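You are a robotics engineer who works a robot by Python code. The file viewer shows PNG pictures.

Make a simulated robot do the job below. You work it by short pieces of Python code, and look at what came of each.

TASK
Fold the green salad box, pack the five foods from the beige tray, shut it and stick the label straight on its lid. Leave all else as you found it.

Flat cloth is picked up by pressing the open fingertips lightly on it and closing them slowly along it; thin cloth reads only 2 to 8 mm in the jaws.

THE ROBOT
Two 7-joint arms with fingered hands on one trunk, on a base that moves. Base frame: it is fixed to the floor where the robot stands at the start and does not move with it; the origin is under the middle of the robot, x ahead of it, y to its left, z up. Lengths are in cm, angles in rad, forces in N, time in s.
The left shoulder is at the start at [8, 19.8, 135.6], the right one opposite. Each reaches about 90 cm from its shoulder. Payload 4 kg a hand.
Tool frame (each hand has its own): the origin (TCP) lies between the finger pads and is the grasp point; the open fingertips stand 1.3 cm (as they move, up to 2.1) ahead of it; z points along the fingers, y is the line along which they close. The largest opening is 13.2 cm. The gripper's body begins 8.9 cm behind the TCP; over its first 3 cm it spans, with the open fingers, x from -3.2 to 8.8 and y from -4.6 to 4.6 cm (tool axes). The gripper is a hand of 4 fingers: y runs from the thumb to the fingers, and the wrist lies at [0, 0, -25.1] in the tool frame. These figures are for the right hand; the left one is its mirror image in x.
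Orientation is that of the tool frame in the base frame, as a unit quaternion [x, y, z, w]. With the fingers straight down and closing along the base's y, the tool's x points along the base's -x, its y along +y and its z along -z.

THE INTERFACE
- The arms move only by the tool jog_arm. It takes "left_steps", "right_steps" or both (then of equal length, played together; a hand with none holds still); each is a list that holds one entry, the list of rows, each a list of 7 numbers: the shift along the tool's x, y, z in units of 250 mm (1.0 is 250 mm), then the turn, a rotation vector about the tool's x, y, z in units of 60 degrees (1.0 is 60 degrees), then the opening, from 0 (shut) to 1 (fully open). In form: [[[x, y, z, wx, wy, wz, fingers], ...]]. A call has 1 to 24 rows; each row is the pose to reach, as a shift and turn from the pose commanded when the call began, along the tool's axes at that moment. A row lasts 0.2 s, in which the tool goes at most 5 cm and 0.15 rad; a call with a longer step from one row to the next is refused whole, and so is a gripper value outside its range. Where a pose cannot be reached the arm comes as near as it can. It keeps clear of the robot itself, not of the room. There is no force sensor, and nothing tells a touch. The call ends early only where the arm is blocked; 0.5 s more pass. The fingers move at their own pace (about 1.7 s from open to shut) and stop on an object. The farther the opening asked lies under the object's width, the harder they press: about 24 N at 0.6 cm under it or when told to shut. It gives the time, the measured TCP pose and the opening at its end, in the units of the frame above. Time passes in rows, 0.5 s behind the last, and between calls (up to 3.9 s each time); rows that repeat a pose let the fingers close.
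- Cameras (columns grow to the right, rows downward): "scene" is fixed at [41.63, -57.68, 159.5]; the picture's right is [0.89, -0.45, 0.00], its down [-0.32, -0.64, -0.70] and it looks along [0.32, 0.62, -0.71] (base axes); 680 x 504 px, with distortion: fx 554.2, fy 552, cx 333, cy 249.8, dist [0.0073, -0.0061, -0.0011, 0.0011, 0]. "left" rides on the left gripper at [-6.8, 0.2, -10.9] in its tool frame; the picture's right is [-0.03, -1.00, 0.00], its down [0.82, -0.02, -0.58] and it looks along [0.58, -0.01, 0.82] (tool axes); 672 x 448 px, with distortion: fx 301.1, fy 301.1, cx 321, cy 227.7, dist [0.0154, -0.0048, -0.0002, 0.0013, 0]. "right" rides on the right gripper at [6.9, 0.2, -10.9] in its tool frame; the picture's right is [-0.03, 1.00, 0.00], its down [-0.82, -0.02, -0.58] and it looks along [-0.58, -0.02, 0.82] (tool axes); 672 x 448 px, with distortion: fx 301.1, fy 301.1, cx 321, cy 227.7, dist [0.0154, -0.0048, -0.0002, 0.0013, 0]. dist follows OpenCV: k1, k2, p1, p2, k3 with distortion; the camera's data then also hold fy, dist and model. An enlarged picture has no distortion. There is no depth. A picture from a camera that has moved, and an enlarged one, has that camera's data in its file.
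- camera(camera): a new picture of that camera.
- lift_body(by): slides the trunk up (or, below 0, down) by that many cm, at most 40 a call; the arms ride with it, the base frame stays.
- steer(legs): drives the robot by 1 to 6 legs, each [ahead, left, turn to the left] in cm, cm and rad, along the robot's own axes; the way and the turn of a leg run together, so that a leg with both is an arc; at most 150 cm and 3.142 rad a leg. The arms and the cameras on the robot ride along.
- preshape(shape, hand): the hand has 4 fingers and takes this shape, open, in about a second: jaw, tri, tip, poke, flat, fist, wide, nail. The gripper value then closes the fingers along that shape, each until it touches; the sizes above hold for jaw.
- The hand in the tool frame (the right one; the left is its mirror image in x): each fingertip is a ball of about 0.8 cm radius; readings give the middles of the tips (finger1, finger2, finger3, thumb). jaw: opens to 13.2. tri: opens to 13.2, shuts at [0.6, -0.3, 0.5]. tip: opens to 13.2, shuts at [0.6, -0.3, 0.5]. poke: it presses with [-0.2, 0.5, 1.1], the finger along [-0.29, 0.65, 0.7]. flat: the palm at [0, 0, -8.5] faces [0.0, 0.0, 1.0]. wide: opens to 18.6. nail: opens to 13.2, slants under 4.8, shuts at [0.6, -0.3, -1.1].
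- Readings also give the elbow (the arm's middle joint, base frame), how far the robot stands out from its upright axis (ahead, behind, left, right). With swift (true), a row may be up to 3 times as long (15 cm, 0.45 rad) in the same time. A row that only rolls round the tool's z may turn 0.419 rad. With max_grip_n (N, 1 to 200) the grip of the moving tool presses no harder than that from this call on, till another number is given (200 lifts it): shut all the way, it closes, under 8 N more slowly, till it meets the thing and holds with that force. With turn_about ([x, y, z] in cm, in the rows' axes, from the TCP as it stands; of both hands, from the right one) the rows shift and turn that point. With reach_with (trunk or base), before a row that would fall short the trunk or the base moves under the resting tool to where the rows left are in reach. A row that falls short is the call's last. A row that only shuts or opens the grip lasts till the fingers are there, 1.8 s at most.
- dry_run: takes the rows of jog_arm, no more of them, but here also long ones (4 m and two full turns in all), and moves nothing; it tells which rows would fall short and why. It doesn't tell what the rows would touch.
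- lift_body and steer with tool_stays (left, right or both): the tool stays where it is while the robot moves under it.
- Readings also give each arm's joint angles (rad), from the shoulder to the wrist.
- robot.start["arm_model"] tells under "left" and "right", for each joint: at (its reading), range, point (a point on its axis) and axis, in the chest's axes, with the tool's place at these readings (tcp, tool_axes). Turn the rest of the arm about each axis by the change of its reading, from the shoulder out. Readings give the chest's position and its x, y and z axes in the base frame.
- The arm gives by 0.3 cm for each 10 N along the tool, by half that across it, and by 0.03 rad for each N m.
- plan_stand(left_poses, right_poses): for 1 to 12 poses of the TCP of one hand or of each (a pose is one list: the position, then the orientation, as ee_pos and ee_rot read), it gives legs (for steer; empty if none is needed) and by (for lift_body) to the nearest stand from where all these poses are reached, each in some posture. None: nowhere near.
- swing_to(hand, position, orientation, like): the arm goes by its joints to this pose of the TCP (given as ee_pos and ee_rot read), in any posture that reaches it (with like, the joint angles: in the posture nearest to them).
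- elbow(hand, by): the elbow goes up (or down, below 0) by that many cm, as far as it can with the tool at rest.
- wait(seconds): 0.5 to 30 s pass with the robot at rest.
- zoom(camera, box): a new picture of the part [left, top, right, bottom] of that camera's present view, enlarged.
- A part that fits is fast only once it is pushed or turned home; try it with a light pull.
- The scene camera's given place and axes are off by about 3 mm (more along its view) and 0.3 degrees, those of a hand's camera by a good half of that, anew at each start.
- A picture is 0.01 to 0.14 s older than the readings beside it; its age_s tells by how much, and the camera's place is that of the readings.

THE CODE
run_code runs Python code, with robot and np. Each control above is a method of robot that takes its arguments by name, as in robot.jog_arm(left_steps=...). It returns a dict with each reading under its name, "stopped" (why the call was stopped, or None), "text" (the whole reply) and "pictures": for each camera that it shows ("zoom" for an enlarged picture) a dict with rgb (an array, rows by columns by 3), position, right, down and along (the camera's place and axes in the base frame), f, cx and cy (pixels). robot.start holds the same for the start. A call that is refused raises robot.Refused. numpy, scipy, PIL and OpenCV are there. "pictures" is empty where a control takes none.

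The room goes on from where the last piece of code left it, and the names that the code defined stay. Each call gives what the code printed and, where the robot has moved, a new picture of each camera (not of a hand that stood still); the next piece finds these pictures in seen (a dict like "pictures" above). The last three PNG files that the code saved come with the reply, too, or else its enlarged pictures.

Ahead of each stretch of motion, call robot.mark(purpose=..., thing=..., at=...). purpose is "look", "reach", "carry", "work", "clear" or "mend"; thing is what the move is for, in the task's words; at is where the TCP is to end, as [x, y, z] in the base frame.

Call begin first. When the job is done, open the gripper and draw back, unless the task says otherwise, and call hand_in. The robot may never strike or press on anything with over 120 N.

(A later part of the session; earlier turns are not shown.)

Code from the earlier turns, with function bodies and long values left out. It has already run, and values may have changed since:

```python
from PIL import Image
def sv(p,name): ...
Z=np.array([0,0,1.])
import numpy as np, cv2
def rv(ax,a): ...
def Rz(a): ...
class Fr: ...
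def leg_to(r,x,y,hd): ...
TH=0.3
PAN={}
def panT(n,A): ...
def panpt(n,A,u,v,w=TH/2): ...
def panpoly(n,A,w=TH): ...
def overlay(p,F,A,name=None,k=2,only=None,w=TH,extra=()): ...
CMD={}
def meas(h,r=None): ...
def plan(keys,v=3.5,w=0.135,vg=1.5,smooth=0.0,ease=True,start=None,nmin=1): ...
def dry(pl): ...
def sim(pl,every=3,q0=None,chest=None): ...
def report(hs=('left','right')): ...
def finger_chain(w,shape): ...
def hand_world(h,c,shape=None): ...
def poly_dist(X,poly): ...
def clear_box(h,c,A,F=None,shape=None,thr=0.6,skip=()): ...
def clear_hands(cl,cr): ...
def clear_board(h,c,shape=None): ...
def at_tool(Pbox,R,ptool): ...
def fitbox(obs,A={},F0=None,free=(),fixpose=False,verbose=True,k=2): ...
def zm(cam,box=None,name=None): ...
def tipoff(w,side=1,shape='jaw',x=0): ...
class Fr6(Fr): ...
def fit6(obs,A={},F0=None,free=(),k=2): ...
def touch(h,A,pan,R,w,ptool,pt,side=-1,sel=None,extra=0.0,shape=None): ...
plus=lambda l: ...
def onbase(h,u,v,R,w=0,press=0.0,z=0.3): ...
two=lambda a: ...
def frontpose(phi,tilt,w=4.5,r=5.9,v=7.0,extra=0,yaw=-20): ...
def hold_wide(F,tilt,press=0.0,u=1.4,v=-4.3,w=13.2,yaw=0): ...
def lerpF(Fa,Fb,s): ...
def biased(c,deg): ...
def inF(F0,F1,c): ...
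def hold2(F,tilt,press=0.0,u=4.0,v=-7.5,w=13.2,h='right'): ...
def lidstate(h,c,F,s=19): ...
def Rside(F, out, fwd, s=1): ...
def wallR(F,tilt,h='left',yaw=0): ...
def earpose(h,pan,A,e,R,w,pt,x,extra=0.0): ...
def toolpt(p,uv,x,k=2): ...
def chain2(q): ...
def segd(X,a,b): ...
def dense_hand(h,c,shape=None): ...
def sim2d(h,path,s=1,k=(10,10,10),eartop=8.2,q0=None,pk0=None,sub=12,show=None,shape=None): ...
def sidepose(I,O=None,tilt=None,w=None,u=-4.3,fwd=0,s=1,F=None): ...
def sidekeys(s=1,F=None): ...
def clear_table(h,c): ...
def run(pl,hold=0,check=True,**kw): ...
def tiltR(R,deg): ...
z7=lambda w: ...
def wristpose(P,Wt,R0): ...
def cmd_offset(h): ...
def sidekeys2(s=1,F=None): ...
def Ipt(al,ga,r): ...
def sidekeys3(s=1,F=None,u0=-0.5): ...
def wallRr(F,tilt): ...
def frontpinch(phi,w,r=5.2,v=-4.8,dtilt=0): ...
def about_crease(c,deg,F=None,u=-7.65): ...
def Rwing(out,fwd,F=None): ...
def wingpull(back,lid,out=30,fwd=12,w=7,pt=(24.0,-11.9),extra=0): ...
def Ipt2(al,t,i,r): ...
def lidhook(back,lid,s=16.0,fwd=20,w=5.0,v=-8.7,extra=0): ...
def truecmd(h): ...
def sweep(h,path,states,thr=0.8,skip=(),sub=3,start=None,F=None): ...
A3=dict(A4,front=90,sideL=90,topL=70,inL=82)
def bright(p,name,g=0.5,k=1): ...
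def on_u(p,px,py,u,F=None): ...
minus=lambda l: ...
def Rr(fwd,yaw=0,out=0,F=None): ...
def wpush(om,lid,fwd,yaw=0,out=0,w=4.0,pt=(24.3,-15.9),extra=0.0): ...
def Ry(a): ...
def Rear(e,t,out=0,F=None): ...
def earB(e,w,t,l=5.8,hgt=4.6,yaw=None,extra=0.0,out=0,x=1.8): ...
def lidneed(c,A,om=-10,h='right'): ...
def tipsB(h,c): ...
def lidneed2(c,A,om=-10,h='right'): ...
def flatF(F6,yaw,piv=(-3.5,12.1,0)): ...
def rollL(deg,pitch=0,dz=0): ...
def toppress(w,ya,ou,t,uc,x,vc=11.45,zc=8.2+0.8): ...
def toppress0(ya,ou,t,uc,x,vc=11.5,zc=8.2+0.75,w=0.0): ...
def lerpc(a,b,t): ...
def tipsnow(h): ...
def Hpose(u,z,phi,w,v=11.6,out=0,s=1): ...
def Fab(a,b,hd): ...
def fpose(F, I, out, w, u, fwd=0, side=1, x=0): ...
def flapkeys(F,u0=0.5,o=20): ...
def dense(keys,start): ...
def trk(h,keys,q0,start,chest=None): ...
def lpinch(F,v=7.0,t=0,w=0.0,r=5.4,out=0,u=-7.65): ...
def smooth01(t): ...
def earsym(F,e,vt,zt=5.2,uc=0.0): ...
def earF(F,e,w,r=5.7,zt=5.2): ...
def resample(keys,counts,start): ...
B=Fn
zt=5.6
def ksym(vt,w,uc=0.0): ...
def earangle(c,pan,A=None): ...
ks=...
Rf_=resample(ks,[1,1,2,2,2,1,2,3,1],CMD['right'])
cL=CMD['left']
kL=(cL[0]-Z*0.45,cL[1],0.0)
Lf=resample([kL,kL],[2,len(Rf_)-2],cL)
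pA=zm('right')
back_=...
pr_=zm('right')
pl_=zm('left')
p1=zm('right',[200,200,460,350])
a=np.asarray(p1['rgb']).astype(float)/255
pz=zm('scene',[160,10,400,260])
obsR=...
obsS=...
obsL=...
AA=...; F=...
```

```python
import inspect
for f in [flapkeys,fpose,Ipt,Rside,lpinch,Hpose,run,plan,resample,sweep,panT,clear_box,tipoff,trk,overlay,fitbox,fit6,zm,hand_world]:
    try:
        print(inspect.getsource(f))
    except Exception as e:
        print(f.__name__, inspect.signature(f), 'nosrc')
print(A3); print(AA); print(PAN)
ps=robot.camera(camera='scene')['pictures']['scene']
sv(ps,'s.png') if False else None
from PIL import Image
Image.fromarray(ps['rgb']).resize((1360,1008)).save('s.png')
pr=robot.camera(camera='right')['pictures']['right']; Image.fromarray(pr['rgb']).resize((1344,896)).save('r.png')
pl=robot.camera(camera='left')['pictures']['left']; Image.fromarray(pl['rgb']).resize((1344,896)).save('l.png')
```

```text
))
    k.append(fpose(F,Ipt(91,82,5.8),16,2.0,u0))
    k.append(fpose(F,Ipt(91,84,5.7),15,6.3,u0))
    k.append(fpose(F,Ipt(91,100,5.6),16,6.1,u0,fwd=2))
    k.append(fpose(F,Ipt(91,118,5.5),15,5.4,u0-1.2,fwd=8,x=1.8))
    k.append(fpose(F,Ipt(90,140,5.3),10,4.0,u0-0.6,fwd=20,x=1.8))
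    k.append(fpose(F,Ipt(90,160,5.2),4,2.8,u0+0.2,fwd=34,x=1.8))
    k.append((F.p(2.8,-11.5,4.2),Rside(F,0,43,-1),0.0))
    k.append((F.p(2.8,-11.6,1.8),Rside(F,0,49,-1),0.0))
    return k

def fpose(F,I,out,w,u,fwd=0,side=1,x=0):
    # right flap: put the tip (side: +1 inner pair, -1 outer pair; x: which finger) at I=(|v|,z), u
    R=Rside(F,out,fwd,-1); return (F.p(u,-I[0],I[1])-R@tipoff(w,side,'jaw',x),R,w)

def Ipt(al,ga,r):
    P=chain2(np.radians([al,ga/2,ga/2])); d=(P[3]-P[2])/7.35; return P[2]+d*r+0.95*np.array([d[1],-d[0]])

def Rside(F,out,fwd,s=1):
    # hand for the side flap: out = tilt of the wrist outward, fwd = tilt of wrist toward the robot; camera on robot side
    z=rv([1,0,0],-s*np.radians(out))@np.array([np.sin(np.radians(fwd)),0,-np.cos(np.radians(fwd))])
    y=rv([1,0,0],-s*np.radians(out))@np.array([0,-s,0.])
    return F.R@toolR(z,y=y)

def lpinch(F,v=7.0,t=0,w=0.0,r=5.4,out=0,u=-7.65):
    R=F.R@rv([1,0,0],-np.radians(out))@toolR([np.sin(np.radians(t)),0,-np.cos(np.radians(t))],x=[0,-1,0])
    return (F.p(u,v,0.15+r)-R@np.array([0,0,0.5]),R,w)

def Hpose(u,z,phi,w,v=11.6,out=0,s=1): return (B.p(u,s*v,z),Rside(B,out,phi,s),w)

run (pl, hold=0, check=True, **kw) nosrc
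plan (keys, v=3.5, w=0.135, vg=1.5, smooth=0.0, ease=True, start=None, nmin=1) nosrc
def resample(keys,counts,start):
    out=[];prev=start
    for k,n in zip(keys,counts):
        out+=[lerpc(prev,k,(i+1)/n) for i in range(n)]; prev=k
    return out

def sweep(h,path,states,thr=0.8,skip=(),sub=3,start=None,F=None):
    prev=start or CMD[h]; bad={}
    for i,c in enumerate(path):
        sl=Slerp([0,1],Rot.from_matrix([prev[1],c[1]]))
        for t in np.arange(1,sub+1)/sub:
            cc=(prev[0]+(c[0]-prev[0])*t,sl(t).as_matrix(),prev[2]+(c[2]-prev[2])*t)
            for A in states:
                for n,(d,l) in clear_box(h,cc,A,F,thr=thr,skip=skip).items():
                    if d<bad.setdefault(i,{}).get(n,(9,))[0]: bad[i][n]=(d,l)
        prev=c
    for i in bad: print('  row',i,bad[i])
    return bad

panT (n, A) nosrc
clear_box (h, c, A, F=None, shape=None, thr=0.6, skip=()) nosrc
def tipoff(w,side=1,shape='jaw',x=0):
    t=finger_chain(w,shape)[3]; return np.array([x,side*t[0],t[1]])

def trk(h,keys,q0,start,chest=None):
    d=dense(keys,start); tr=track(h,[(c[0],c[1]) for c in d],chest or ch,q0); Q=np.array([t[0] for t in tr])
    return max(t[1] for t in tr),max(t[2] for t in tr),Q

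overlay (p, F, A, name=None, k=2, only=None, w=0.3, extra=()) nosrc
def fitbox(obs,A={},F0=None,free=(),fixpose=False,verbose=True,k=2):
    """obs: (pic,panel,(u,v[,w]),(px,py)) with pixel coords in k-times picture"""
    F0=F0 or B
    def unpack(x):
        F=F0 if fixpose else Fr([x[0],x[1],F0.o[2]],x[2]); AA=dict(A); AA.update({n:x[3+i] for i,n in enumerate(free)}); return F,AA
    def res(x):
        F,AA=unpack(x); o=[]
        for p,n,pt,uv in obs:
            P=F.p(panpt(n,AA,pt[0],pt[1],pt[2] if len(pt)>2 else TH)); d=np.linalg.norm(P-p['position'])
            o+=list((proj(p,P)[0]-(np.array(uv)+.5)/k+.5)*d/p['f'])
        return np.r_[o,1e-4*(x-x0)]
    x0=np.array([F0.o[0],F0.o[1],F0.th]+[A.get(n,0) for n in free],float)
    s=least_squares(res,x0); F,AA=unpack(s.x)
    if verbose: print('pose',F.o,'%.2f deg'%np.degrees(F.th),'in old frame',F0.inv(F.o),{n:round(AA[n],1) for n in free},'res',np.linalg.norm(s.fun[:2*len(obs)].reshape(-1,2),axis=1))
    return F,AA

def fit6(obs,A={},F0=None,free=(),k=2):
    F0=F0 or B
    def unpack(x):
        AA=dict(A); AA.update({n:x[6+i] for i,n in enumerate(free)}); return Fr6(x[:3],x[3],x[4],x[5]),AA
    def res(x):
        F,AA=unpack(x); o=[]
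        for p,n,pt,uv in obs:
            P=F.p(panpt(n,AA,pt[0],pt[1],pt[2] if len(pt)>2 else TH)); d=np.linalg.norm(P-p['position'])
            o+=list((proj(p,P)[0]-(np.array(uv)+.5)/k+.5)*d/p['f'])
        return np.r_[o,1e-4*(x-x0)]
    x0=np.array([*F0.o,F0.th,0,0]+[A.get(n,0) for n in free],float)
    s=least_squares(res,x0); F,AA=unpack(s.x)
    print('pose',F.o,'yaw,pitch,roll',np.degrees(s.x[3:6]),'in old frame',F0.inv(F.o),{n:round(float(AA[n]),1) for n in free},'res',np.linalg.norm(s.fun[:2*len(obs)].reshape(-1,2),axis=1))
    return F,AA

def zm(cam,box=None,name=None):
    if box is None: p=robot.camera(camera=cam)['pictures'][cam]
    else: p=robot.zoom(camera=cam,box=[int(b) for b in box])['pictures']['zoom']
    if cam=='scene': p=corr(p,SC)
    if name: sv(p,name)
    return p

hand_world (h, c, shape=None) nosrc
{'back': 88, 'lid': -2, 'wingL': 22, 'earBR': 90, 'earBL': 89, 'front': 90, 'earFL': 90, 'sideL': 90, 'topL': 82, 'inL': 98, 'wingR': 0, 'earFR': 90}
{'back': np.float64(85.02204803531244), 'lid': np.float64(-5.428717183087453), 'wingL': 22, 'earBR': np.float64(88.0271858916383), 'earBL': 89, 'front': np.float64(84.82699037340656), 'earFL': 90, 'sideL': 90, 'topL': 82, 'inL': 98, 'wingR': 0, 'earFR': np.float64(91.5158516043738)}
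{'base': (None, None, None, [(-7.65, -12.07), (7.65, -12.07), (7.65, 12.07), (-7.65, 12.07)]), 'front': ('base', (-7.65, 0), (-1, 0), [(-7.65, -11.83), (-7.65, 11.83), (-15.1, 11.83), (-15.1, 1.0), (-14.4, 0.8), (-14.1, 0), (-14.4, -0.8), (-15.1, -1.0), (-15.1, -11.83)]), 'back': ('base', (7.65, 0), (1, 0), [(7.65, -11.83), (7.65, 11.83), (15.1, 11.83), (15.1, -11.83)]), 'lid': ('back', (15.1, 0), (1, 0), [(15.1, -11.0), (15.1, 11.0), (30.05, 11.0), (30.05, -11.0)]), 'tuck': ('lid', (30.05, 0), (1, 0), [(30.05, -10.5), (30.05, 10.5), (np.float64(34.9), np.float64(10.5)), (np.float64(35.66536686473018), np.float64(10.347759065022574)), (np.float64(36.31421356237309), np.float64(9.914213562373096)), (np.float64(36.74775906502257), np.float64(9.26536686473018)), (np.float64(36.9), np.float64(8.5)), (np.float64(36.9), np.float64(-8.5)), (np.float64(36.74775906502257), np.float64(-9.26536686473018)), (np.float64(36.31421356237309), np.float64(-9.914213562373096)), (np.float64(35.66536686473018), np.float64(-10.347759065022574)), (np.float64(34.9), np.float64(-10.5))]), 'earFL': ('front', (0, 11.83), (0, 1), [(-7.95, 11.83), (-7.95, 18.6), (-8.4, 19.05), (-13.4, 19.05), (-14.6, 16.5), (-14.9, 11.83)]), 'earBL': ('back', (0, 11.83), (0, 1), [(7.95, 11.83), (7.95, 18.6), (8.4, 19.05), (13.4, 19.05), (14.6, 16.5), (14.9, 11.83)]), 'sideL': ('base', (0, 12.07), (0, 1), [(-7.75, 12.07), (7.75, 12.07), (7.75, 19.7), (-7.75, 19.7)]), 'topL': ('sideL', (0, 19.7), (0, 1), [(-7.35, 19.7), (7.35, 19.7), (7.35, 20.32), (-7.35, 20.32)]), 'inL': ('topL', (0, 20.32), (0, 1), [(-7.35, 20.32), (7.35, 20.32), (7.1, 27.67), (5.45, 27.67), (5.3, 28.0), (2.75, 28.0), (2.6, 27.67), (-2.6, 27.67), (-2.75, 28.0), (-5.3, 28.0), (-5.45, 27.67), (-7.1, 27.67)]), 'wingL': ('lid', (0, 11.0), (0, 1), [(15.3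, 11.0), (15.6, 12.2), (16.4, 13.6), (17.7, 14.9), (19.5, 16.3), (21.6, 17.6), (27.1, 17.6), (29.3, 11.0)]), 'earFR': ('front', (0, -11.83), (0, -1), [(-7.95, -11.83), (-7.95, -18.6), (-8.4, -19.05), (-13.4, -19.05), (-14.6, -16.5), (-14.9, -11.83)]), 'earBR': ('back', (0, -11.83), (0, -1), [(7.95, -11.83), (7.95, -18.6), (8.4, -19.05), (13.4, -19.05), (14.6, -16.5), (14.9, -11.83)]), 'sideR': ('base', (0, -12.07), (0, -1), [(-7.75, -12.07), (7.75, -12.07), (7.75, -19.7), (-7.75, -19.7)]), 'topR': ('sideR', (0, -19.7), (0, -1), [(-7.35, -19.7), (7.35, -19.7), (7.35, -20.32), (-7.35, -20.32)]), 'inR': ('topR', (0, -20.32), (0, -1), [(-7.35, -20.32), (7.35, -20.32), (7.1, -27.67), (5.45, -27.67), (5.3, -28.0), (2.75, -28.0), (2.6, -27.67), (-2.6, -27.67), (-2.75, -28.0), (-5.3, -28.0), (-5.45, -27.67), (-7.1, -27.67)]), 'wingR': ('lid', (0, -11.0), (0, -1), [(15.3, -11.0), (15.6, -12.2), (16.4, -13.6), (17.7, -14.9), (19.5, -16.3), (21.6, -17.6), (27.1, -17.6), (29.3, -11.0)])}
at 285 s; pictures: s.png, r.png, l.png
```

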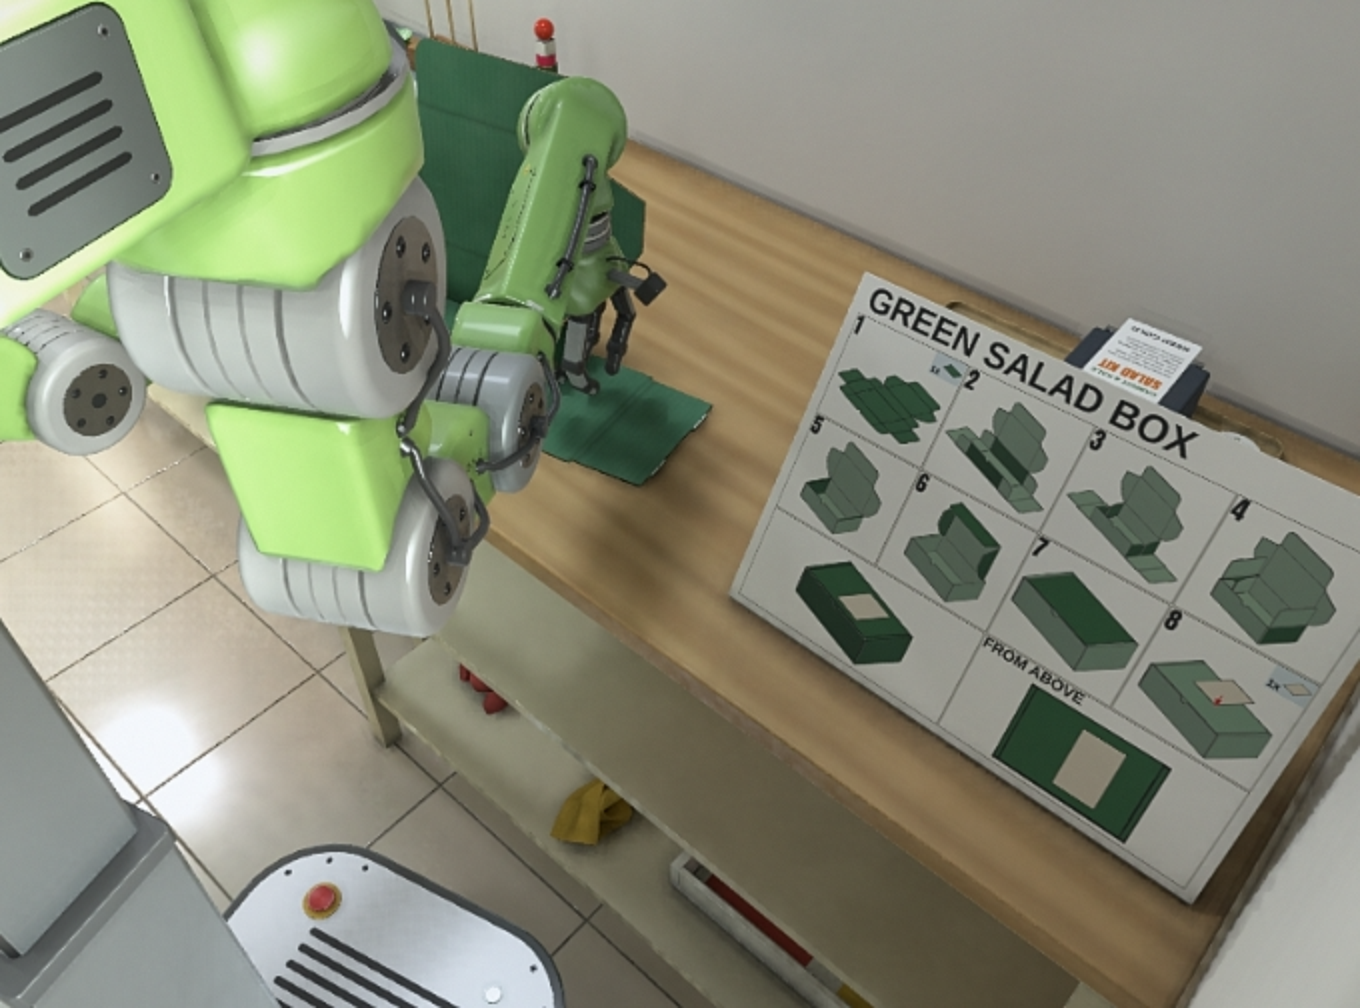

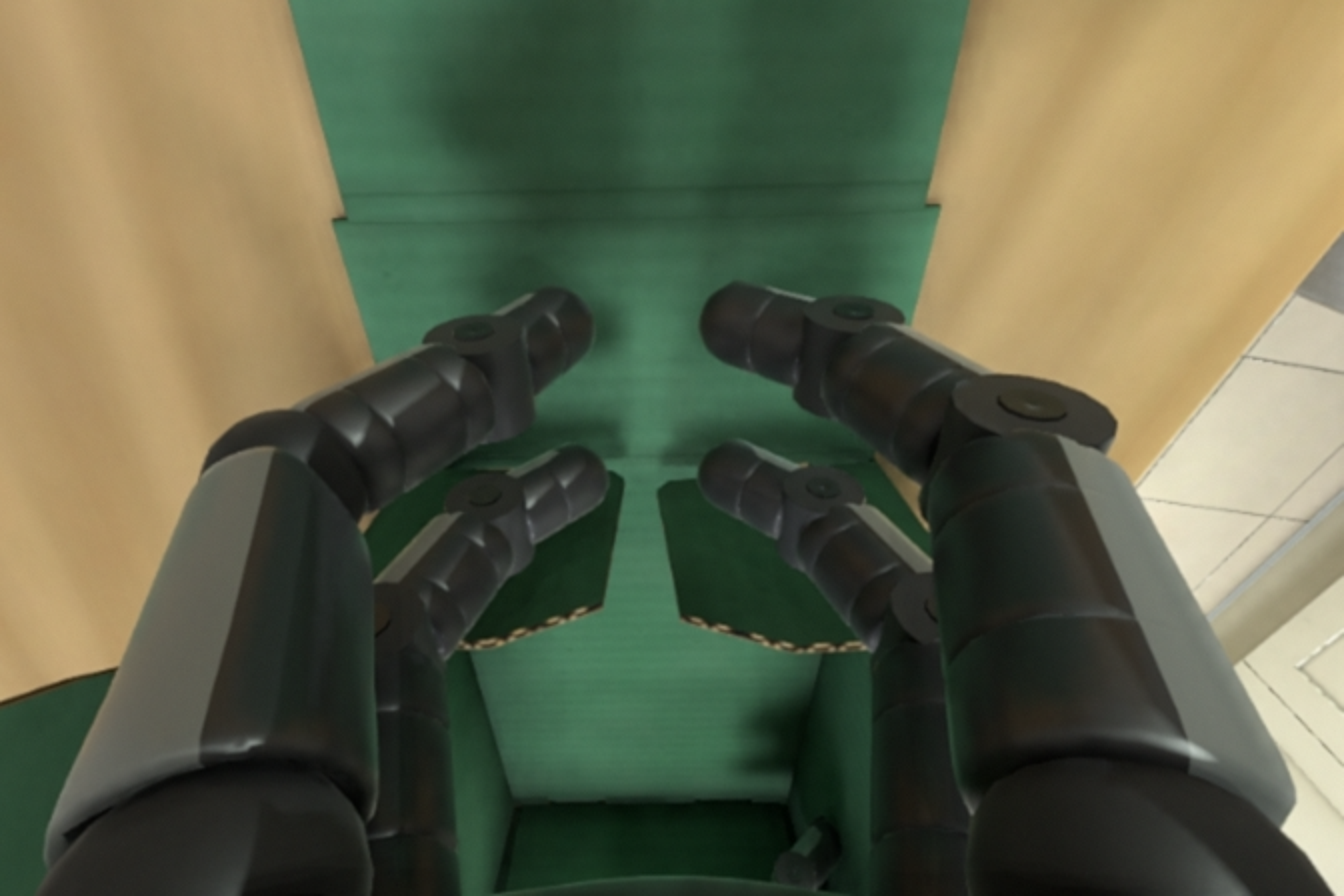

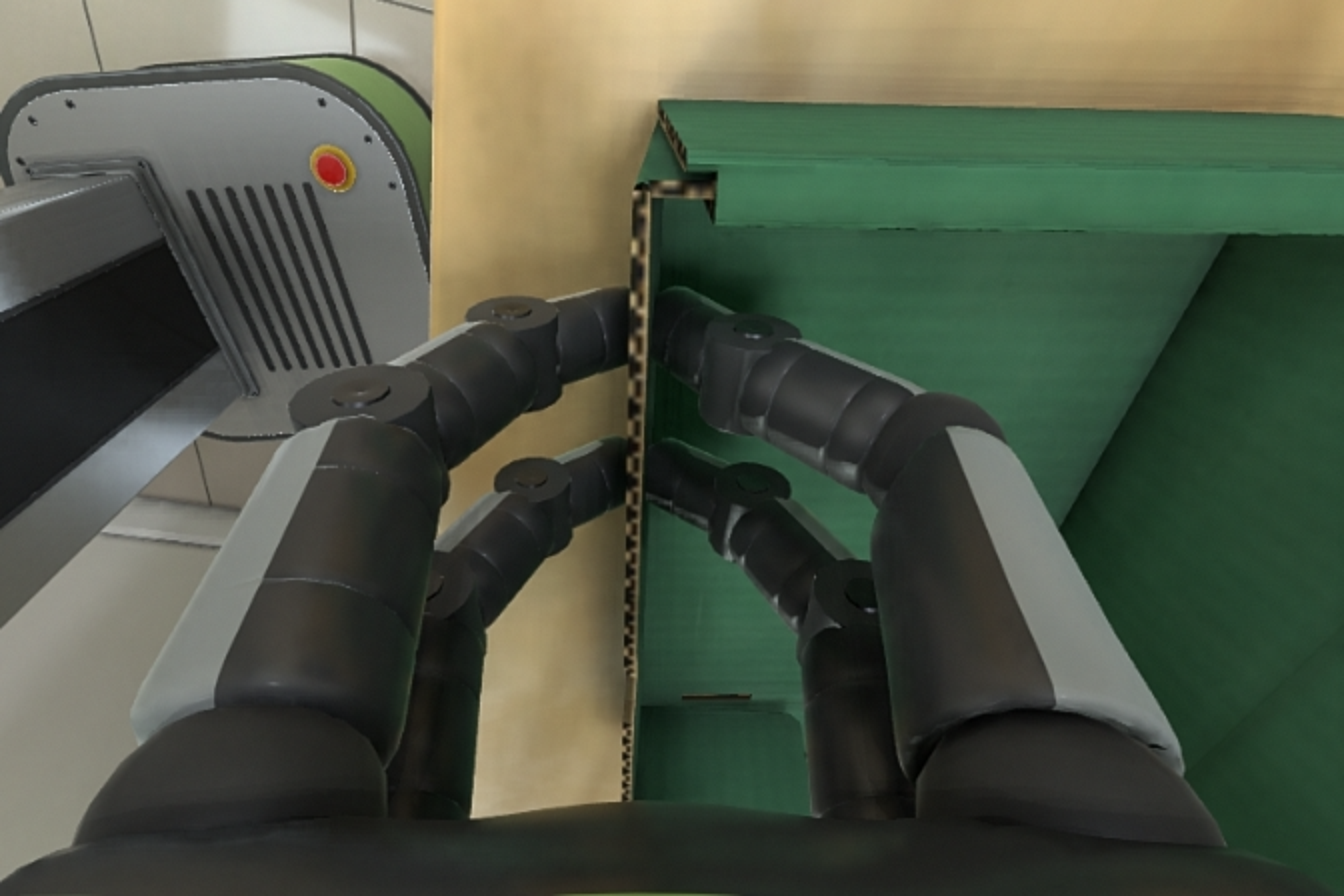

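```python
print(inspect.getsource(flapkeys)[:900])
print(F.o,np.degrees(F.th),B.o,np.degrees(B.th))
for h in ['left','right']:
    P,R=meas(h); print(h,F.inv(P),F.R.T@R, F.inv(CMD[h][0]),CMD[h][2])
for k in flapkeys(B): print(B.inv(k[0]),k[2], np.round(B.R.T@k[1][:,2],2))
for w in [0,2,4,6.3,10,13.2]: print(w,np.round(finger_chain(w,'jaw'),2).tolist())
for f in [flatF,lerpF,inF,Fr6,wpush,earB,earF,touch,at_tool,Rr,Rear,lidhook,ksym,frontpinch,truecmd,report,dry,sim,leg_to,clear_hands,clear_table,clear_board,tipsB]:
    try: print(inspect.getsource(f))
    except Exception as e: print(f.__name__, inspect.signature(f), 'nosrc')
```

```text
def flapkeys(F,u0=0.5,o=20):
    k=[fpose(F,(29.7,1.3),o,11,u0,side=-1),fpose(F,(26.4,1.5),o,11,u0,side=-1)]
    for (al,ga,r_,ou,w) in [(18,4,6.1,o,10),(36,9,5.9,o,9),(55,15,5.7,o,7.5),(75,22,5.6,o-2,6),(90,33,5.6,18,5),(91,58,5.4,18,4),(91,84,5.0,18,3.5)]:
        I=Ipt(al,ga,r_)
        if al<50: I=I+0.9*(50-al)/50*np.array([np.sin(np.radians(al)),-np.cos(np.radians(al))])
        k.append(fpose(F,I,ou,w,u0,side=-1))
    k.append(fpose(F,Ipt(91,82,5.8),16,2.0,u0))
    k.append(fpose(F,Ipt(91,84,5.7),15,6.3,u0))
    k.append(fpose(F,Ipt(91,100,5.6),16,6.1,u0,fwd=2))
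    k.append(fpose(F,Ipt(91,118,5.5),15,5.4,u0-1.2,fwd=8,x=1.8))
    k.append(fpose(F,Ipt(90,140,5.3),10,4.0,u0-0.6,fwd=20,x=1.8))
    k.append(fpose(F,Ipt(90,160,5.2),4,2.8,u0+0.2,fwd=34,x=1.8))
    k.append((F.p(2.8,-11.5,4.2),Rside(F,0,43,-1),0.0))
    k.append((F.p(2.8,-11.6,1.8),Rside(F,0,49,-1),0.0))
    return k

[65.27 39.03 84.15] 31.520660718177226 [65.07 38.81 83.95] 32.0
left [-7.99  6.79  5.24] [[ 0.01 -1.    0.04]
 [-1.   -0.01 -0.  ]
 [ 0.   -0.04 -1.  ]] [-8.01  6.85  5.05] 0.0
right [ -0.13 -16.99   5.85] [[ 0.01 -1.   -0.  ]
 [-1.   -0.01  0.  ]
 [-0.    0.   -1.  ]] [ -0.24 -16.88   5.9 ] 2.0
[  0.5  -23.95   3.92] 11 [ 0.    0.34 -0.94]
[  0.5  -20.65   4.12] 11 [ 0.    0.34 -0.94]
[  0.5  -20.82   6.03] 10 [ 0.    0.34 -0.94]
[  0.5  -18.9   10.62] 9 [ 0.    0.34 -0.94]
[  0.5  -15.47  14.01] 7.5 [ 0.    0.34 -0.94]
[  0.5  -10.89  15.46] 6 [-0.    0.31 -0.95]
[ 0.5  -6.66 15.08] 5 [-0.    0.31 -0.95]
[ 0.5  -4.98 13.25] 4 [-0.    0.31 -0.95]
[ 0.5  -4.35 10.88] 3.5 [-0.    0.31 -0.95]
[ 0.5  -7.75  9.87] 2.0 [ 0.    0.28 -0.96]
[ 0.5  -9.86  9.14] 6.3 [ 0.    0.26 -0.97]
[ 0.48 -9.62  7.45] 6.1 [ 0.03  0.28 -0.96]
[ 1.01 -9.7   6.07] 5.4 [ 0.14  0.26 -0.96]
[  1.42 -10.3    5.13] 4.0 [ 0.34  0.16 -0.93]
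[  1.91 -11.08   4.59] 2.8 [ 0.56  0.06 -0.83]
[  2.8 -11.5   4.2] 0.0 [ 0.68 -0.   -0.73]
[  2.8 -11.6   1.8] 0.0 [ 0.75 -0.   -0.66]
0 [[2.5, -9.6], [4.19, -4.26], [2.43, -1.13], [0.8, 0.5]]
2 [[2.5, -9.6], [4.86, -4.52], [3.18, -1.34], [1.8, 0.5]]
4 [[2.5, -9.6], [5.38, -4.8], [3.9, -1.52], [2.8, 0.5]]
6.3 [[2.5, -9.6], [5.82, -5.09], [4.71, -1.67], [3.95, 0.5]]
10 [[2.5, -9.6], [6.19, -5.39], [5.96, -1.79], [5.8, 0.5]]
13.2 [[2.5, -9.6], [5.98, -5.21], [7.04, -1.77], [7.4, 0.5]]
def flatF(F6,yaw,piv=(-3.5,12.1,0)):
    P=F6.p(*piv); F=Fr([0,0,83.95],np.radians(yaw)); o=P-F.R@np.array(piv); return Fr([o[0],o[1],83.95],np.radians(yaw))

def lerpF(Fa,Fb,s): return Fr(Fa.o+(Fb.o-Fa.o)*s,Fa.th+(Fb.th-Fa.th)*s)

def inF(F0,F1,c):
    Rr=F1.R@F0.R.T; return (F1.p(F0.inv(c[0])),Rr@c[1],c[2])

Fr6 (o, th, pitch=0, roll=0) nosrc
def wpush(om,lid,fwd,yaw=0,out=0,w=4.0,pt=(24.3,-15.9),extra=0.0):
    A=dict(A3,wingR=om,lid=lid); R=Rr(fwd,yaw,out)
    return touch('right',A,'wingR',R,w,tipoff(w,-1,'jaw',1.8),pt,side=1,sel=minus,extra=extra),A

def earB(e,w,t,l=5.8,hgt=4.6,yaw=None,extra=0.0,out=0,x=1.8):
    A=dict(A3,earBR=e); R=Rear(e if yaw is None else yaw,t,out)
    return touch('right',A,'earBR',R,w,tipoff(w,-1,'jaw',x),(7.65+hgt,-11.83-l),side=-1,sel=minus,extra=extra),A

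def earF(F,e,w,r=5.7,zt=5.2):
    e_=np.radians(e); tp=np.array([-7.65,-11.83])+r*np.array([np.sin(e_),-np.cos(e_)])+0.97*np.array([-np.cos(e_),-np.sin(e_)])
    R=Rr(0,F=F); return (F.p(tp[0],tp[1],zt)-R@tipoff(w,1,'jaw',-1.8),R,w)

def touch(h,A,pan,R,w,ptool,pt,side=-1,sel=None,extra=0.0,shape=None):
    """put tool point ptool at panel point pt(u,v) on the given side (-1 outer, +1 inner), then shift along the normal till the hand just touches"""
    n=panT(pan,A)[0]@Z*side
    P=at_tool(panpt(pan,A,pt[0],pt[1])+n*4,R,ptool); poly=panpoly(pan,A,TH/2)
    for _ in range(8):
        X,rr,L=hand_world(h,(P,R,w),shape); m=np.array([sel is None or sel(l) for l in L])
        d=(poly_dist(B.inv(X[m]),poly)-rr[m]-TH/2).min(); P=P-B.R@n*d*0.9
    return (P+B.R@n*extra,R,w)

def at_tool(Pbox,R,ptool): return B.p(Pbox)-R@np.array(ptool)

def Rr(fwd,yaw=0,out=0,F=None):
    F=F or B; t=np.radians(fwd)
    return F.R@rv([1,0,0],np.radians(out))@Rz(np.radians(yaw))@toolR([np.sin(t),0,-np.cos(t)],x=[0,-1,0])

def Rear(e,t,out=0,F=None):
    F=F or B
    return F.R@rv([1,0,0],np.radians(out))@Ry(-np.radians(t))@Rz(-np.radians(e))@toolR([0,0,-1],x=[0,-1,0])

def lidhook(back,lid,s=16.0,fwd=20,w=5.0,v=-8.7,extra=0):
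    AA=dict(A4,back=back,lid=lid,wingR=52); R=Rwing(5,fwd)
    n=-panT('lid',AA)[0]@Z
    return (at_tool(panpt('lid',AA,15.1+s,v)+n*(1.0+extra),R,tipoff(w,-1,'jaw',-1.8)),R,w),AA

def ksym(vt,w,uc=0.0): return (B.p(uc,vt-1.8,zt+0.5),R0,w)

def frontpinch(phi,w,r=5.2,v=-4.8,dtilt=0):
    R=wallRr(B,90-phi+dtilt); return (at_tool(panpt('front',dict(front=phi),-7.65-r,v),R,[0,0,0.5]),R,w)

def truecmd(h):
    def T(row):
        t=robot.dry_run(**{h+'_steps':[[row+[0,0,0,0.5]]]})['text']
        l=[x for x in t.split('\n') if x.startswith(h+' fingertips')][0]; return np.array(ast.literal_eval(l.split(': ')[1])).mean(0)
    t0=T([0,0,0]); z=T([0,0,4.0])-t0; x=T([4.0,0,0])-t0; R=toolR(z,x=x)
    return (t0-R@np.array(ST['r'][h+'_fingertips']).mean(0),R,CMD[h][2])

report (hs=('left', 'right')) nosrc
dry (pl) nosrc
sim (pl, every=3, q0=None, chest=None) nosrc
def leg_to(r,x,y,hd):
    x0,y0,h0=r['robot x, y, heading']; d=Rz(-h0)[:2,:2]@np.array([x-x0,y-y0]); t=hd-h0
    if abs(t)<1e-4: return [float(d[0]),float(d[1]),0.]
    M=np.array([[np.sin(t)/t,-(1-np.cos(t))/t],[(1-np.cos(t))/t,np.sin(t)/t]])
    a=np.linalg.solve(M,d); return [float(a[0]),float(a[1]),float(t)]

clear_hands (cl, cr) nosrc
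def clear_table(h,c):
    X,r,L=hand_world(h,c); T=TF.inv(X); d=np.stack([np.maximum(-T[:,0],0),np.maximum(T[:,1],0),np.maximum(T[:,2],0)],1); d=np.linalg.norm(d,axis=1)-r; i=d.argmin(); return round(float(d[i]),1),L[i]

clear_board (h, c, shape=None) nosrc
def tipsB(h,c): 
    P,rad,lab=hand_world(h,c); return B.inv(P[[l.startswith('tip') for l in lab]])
at 285 s; pictures: none, as the robot has not moved
```

```python
B=Fr([65.27,39.03,83.95],np.radians(31.5))
A3=dict(AA); A3={k:float(v) for k,v in A3.items()}
print('left cmd R',np.round(B.R.T@CMD['left'][1],3), B.inv(CMD['left'][0]))
class FrR:
    def __init__(s,F,rho,piv=(0,12.2,0.1)):
        Rr_=rv([1,0,0],-np.radians(rho)); s.R=F.R@Rr_; s.o=F.p(*piv)-s.R@np.array(piv); s.th=F.th
    def p(s,*a):
        a=np.array(a[0] if len(a)==1 else a,float); return a@s.R.T+s.o
    def inv(s,P): return (np.array(P)-s.o)@s.R
F6r=FrR(B,6)
print('flap end',B.inv(F6r.p(0,-28,0)))
L0=CMD['left']; L0b=(L0[0]+np.array([0,0,0.1]),L0[1],0.0)
Lroll=lambda rho: inF(B,FrR(B,rho),L0b)
print(B.inv(Lroll(6)[0]))
pre=fpose(B,(29.6,1.35),20,8.5,0.3,side=-1)
mid=(B.p(0,-21.5,7.2),B.R@Rz(0)@B.R.T@lerpc(CMD['right'],pre,0.55)[1],4.0)
st=CMD['right']
keysR=[mid,(pre[0]+np.array([0,0,1.6])+B.R@np.array([0,-0.2,0]),lerpc(CMD['right'],pre,0.92)[1],7.8),pre]
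rowsR=resample(keysR,[7,5,3],st)
rowsL=[L0b]*1+[Lroll(6*smooth01(max(0,(i-4)/9)) if i<13 else 6) for i in range(1,15)]
print(len(rowsR),len(rowsL))
for i,(c,l) in enumerate(zip(rowsR,rowsL)):
    rho=6*smooth01(min(1,max(0,(i-4)/9)))
    print(i,np.round(B.inv(c[0]),1),round(c[2],1),clear_box('right',c,A3,FrR(B,rho),thr=1.2),clear_table('right',c),clear_hands(l,c))
print(dry({'left':rowsL,'right':rowsR}))
```

```text
left cmd R [[ 0.01 -1.    0.04]
 [-1.   -0.01  0.  ]
 [-0.   -0.04 -1.  ]] [-8.01  6.85  5.25]
flap end [  0.   -27.79   4.2 ]
[-8.01  7.43  5.88]
15 15
0 [ -0.2 -17.5   6.3] 2.3 {} (4.9, 'tip-') (13.6, 'wrist', 'wrist')
1 [ -0.2 -18.2   6.4] 2.6 {} (4.9, 'tip-') (15.0, 'wrist', 'wrist')
2 [ -0.1 -18.9   6.6] 2.9 {} (5.0, 'tip-') (16.4, 'wrist', 'wrist')
3 [ -0.1 -19.5   6.7] 3.1 {} (5.1, 'tip-') (17.8, 'wrist', 'wrist')
4 [ -0.1 -20.2   6.9] 3.4 {} (5.1, 'tip-') (19.1, 'palm', 'prox+')
5 [ -0.  -20.8   7. ] 3.7 {} (5.2, 'tip-') (19.6, 'palm', 'prox+')
6 [ -0.  -21.5   7.2] 4.0 {} (5.2, 'tip-') (20.2, 'palm', 'prox+')
7 [  0.1 -22.2   6.8] 4.8 {} (4.7, 'tip-') (21.2, 'palm', 'prox+')
8 [  0.1 -23.    6.4] 5.5 {} (4.1, 'tip-') (22.1, 'prox-', 'prox+')
9 [  0.2 -23.7   6. ] 6.3 {'inR': (0.8, 'tip-')} (3.5, 'tip-') (23.1, 'prox-', 'prox+')
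10 [  0.2 -24.5   5.6] 7.0 {'inR': (-0.35, 'tip-')} (2.9, 'tip-') (24.2, 'prox-', 'mid+')
11 [  0.3 -25.2   5.1] 7.8 {'inR': (0.61, 'tip-')} (2.3, 'tip-') (25.1, 'mid-', 'tip+')
12 [  0.3 -25.2   4.6] 8.0 {} (1.7, 'tip-') (24.9, 'mid-', 'tip+')
13 [  0.3 -25.1   4.1] 8.3 {'sideR': (0.97, 'tip+'), 'topR': (0.76, 'tip+'), 'inR': (0.72, 'tip+')} (1.1, 'tip-') (24.8, 'mid-', 'tip+')
14 [  0.3 -25.    3.5] 8.5 {'sideR': (0.5, 'tip+'), 'topR': (0.31, 'tip+'), 'inR': (0.3, 'tip+')} (0.5, 'tip-') (24.6, 'mid-', 'tip+')
every row is in reach
left fingertips at the last pose, as now bent (base frame): [[53.1, 42.3, 89.2], [55.0, 39.2, 89.5], [56.0, 39.9, 89.6], [54.1, 42.9, 89.2]]
right fingertips at the last pose, as now bent (base frame): [[76.2, 18.5, 87.6], [79.2, 20.4, 87.6], [80.9, 17.5, 86.4], [77.9, 15.7, 86.3]]
at 285 s; pictures: scene
```

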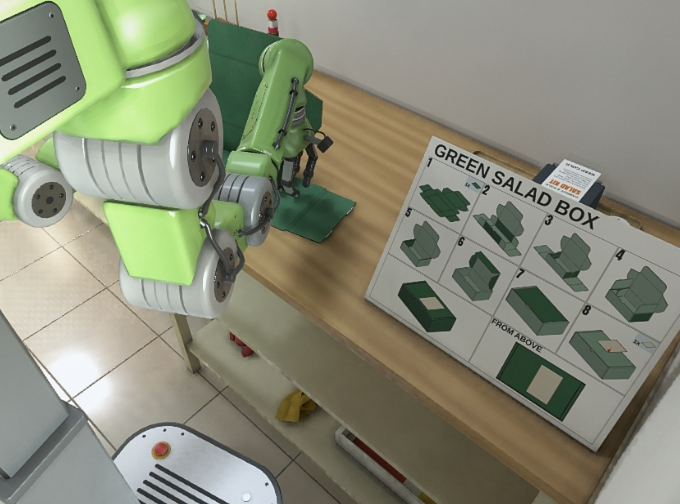

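```python
rowsR=resample(keysR,[7,5,3],st); rowsR+= [pre]*2
rhos=[6*smooth01(min(1,max(0,(i-10)/6))) for i in range(17)]
rowsL=[Lroll(r_) for r_ in rhos]
for i,(c,l) in enumerate(zip(rowsR,rowsL)):
    cb=clear_box('right',c,A3,FrR(B,rhos[i]),thr=0.8)
    if cb: print(i,cb)
print(clear_board('right',pre))
robot.mark(purpose='reach',thing='right side flap of the green salad box',at=[float(x) for x in pre[0]])
r=run({'left':rowsL,'right':rowsR}); report()
pr=zm('right'); overlay(pr,F6r,A3,'r.png')
ps=zm('scene',[240,130,400,260],'s.png')
pl=zm('left'); overlay(pl,F6r,A3,'l.png')
```

```text
13 {'inR': (0.69, 'tip-')}
15 {'sideR': (0.71, 'tip+'), 'topR': (0.56, 'tip+'), 'inR': (0.55, 'tip+')}
16 {'sideR': (0.5, 'tip+'), 'topR': (0.31, 'tip+'), 'inR': (0.3, 'tip+')}
(4.2, 'wrist')
left box [-8.06  7.4   5.72] meas-cmd [-0.05 -0.02 -0.16] rot [ 0.54 -0.03 -0.1 ] w 0.01 q [ 0.01 -0.28  1.01  1.29  1.21 -2.65 -2.08]
right box [  0.27 -25.03   3.67] meas-cmd [-0.03 -0.    0.12] rot [-0.14 -0.01  0.18] w 8.31 q [0.09 0.04 0.66 1.23 2.55 2.47 0.73]
t 288.4 chest [27.3, -1.14, 130.98] stopped None
left box [-8.06  7.4   5.72] meas-cmd [-0.05 -0.02 -0.16] rot [ 0.54 -0.03 -0.1 ] w 0.01 q [ 0.01 -0.28  1.01  1.29  1.21 -2.65 -2.08]
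right box [  0.27 -25.03   3.67] meas-cmd [-0.03 -0.    0.12] rot [-0.14 -0.01  0.18] w 8.31 q [0.09 0.04 0.66 1.23 2.55 2.47 0.73]
t 288.4 chest [27.3, -1.14, 130.98] stopped None
at 288 s; pictures: scene, right, left, r.png, s.png, l.png
```

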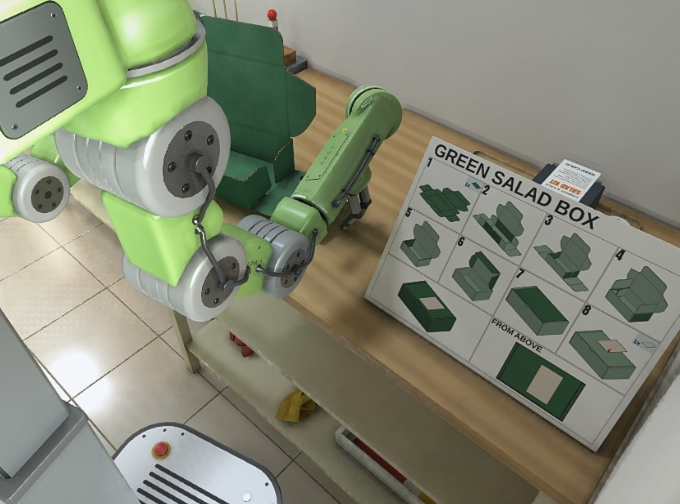

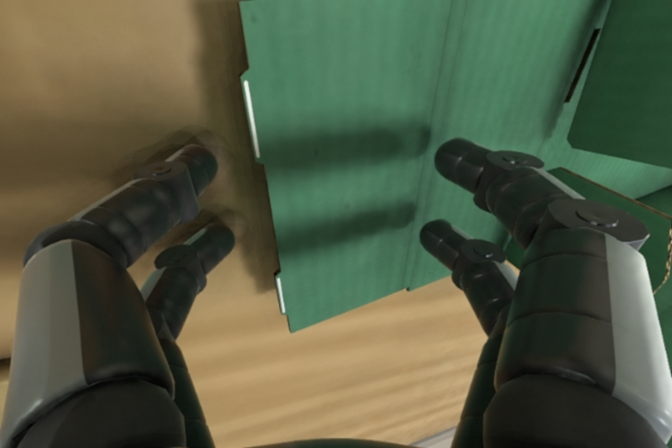

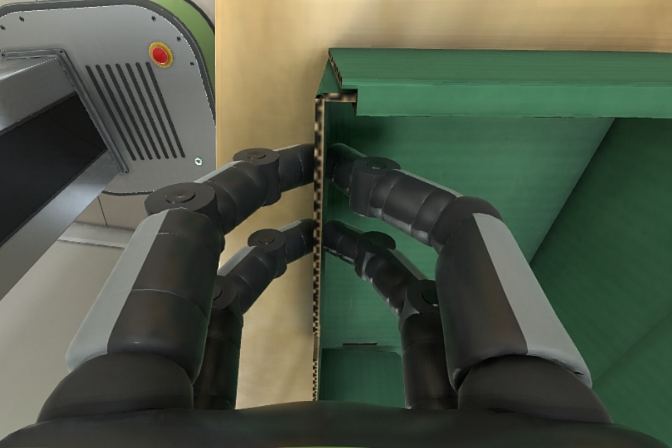

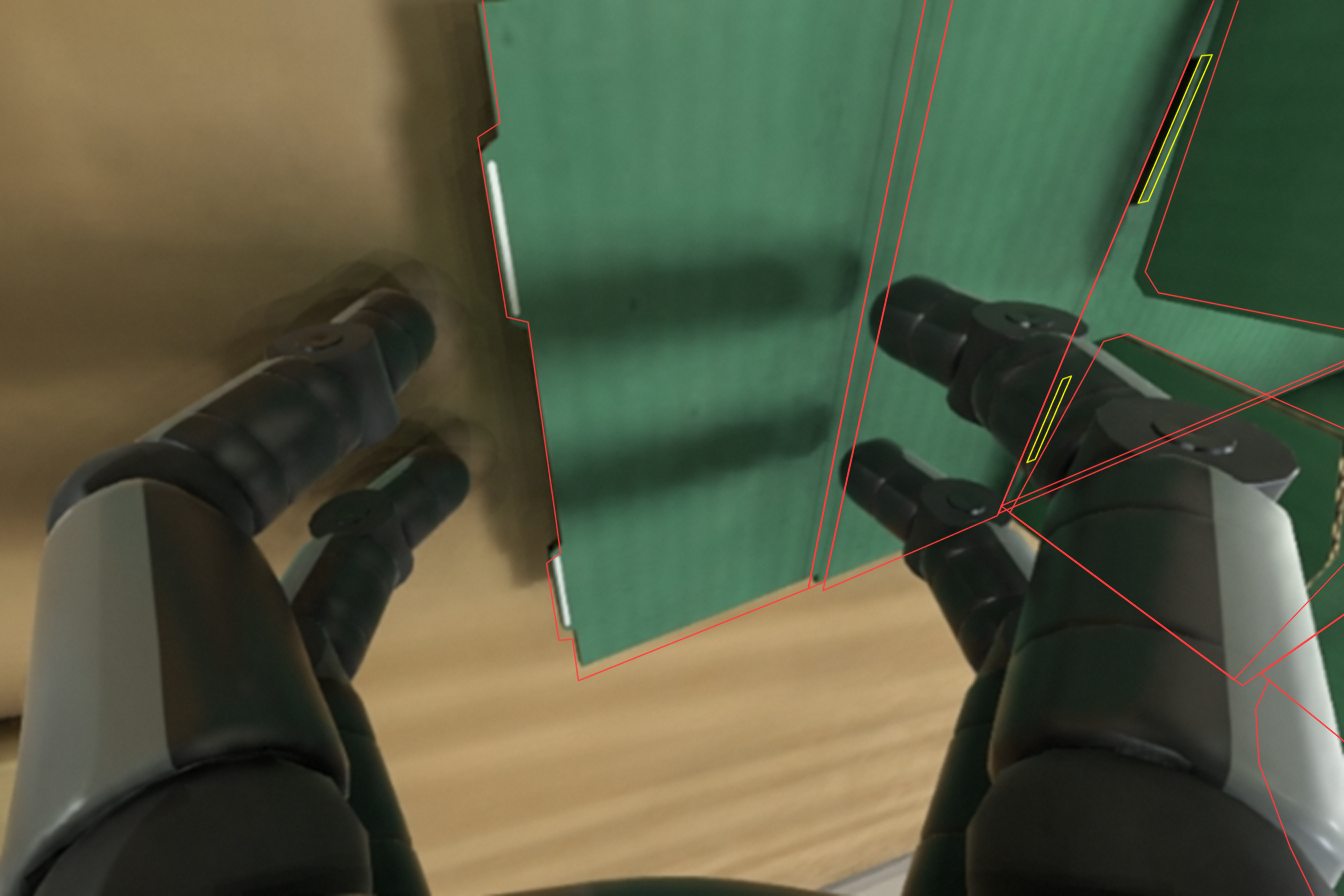

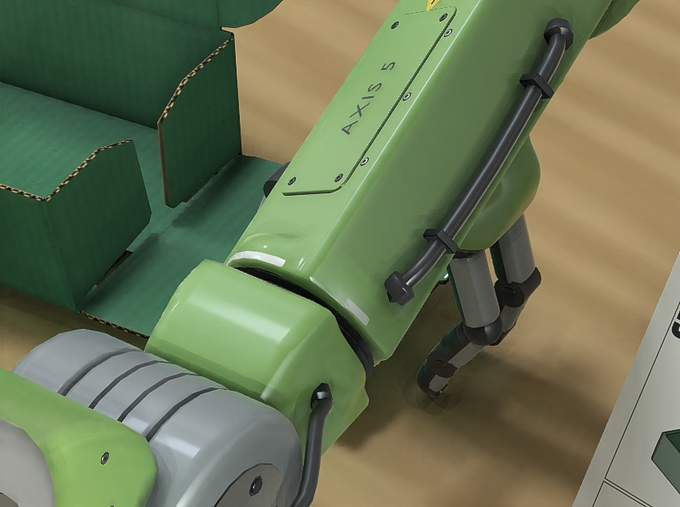

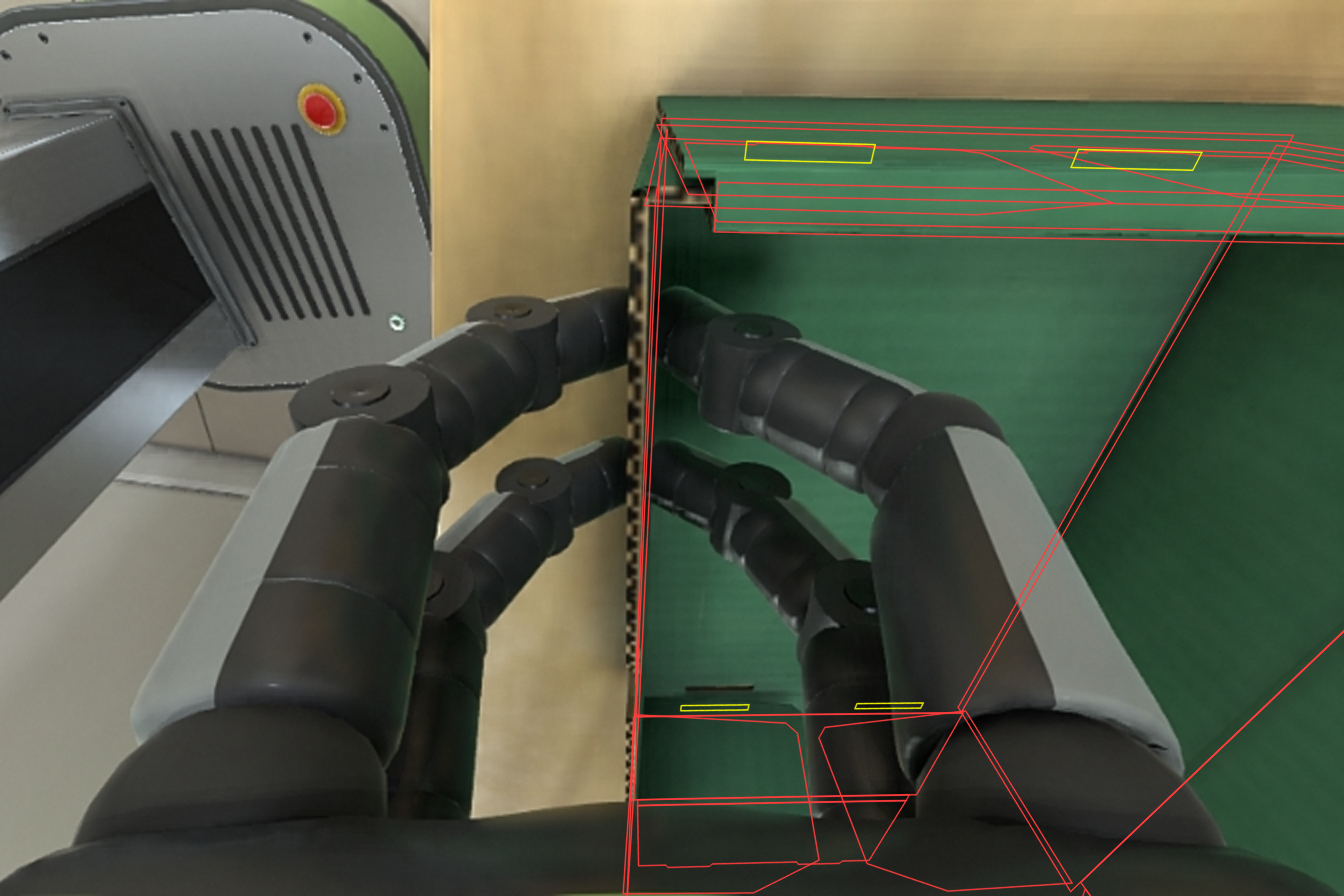

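```python
def fkey(rho,al,ga,r_,ou,w,u0=0.3,extra=0.0):
    Fq=FrR(B,rho); A=dict(A3,sideR=al,topR=ga/2,inR=ga/2)
    R=Rside(B,ou,0,-1); n=-(Fq.R@panT('inR',A)[0]@Z)
    P=Fq.p(panpt('inR',A,u0,-20.32-r_))+n*3-R@tipoff(w,-1,'jaw',0); poly=panpoly('inR',A,TH/2)
    for _ in range(10):
        X,rr,L=hand_world('right',(P,R,w)); m=np.array([minus(l) for l in L])
        d=(poly_dist(Fq.inv(X[m]),poly)-rr[m]-TH/2).min(); P=P-n*d*0.9
    return (P+n*extra,R,w),A,Fq
S=[(5.5,0,0,7.0,20,8.5),(4.5,6,1.5,6.5,20,8.0),(2.5,16,4,6.1,20,7.5),(0,36,9,5.9,20,7.5),(0,55,15,5.7,20,7),(0,75,22,5.6,18,6),(0,90,33,5.6,18,5),(0,91,58,5.4,18,4),(0,91,84,5.0,18,3.5)]
K=[];
for s in S:
    c,A,Fq=fkey(*s); K.append(c)
    print(s,np.round(B.inv(c[0]),2),'tip',np.round(B.inv(c[0]+c[1]@tipoff(c[2],-1,'jaw',0)),2),clear_box('right',c,A,Fq,thr=1.0),clear_table('right',c),clear_hands(Lroll(s[0]),c))
```

```text
(5.5, 0, 0, 7.0, 20, 8.5) [  0.3  -22.79   3.69] tip [  0.3  -27.37   1.49] {'sideR': (0.94, 'tip+'), 'inR': (0.0, 'mid-')} (0.7, 'tip-') (22.3, 'mid-', 'tip+')
(4.5, 6, 1.5, 6.5, 20, 8.0) [  0.3  -22.63   4.64] tip [  0.3  -26.97   2.52] {'inR': (0.0, 'mid-')} (1.7, 'tip-') (22.2, 'mid-', 'tip+')
(2.5, 16, 4, 6.1, 20, 7.5) [  0.3  -22.21   6.24] tip [  0.3  -26.31   4.22] {'inR': (0.0, 'mid-')} (3.4, 'tip-') (21.5, 'prox-', 'mid+')
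(0, 36, 9, 5.9, 20, 7.5) [  0.3  -19.66  10.36] tip [  0.3  -23.76   8.33] {'inR': (0.0, 'dist-')} (7.5, 'tip-') (18.3, 'palm', 'mid+')
(0, 55, 15, 5.7, 20, 7) [  0.3  -15.71  13.92] tip [  0.3  -19.57  11.98] {'inR': (0.0, 'tip-')} (11.2, 'tip-') (14.4, 'wrist', 'prox+')
(0, 75, 22, 5.6, 18, 6) [  0.3  -10.89  15.46] tip [  0.3  -14.35  13.81] {'inR': (0.0, 'tip-')} (13.0, 'tip-') (9.8, 'wrist', 'prox+')
(0, 90, 33, 5.6, 18, 5) [ 0.3  -6.66 15.08] tip [ 0.3  -9.64 13.59] {'inR': (0.0, 'tip-')} (12.8, 'tip-') (6.3, 'wrist', 'prox+')
(0, 91, 58, 5.4, 18, 4) [ 0.3  -4.98 13.25] tip [ 0.3  -7.49 11.91] {'inR': (0.0, 'tip-')} (11.1, 'tip-') (4.8, 'palm', 'prox+')
(0, 91, 84, 5.0, 18, 3.5) [ 0.3  -4.35 10.88] tip [ 0.3  -6.62  9.61] {'inR': (0.0, 'tip-')} (8.8, 'tip-') (4.3, 'palm', 'prox+')
at 288 s; pictures: none, as the robot has not moved
```

```python
cnt=[3,2,2,3,3,3,3,3,3]
rowsR=resample(K,cnt,CMD['right'])
rh=np.interp(np.arange(1,len(rowsR)+1),[0,3,5,7,10],[6,5.5,4.5,2.5,0])
dn=np.interp(np.arange(1,len(rowsR)+1),[0,8,12],[0,0,0.15])
rowsL=[(Lroll(a)[0]-np.array([0,0,d]),Lroll(a)[1],0.0) for a,d in zip(rh,dn)]
print(len(rowsR)); print(dry({'left':rowsL[:24],'right':rowsR[:24]}))
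cnt=[3,2,2,3,3,3,3,3,2]
rowsR=resample(K,cnt,CMD['right']); rowsL=rowsL[:24]
robot.mark(purpose='work',thing='right side wall of the green salad box',at=[float(x) for x in K[-1][0]])
r=run({'left':rowsL,'right':rowsR})
A3.update(sideR=91,topR=42,inR=42)
pr=zm('right'); overlay(pr,B,A3,'r.png')
ps=zm('scene',[180,100,380,250],'s.png')
pl=zm('left'); overlay(pl,B,A3,'l.png')
```

```text
25
every row is in reach
left fingertips at the last pose, as now bent (base frame): [[53.4, 41.8, 88.7], [55.3, 38.8, 88.6], [56.3, 39.4, 88.6], [54.4, 42.5, 88.7]]
right fingertips at the last pose, as now bent (base frame): [[63.8, 38.6, 96.6], [66.9, 40.5, 96.7], [71.8, 32.4, 93.5], [68.8, 30.5, 93.5]]
left box [-7.92  6.83  5.43] meas-cmd [ 0.09 -0.01  0.23] rot [-0.12 -0.16  0.2 ] w 0.01 q [-0.06 -0.27  0.97  1.32  1.1  -2.63 -2.06]
right box [ 0.29 -4.15 10.78] meas-cmd [-0.01  0.19 -0.1 ] rot [-0.01  0.15  0.26] w 3.39 q [-0.37  0.34  0.53  1.21  2.47  2.49  1.17]
t 293.7 chest [27.19, -1.18, 130.98] stopped None
at 294 s; pictures: scene, right, left, r.png, s.png, l.png
```

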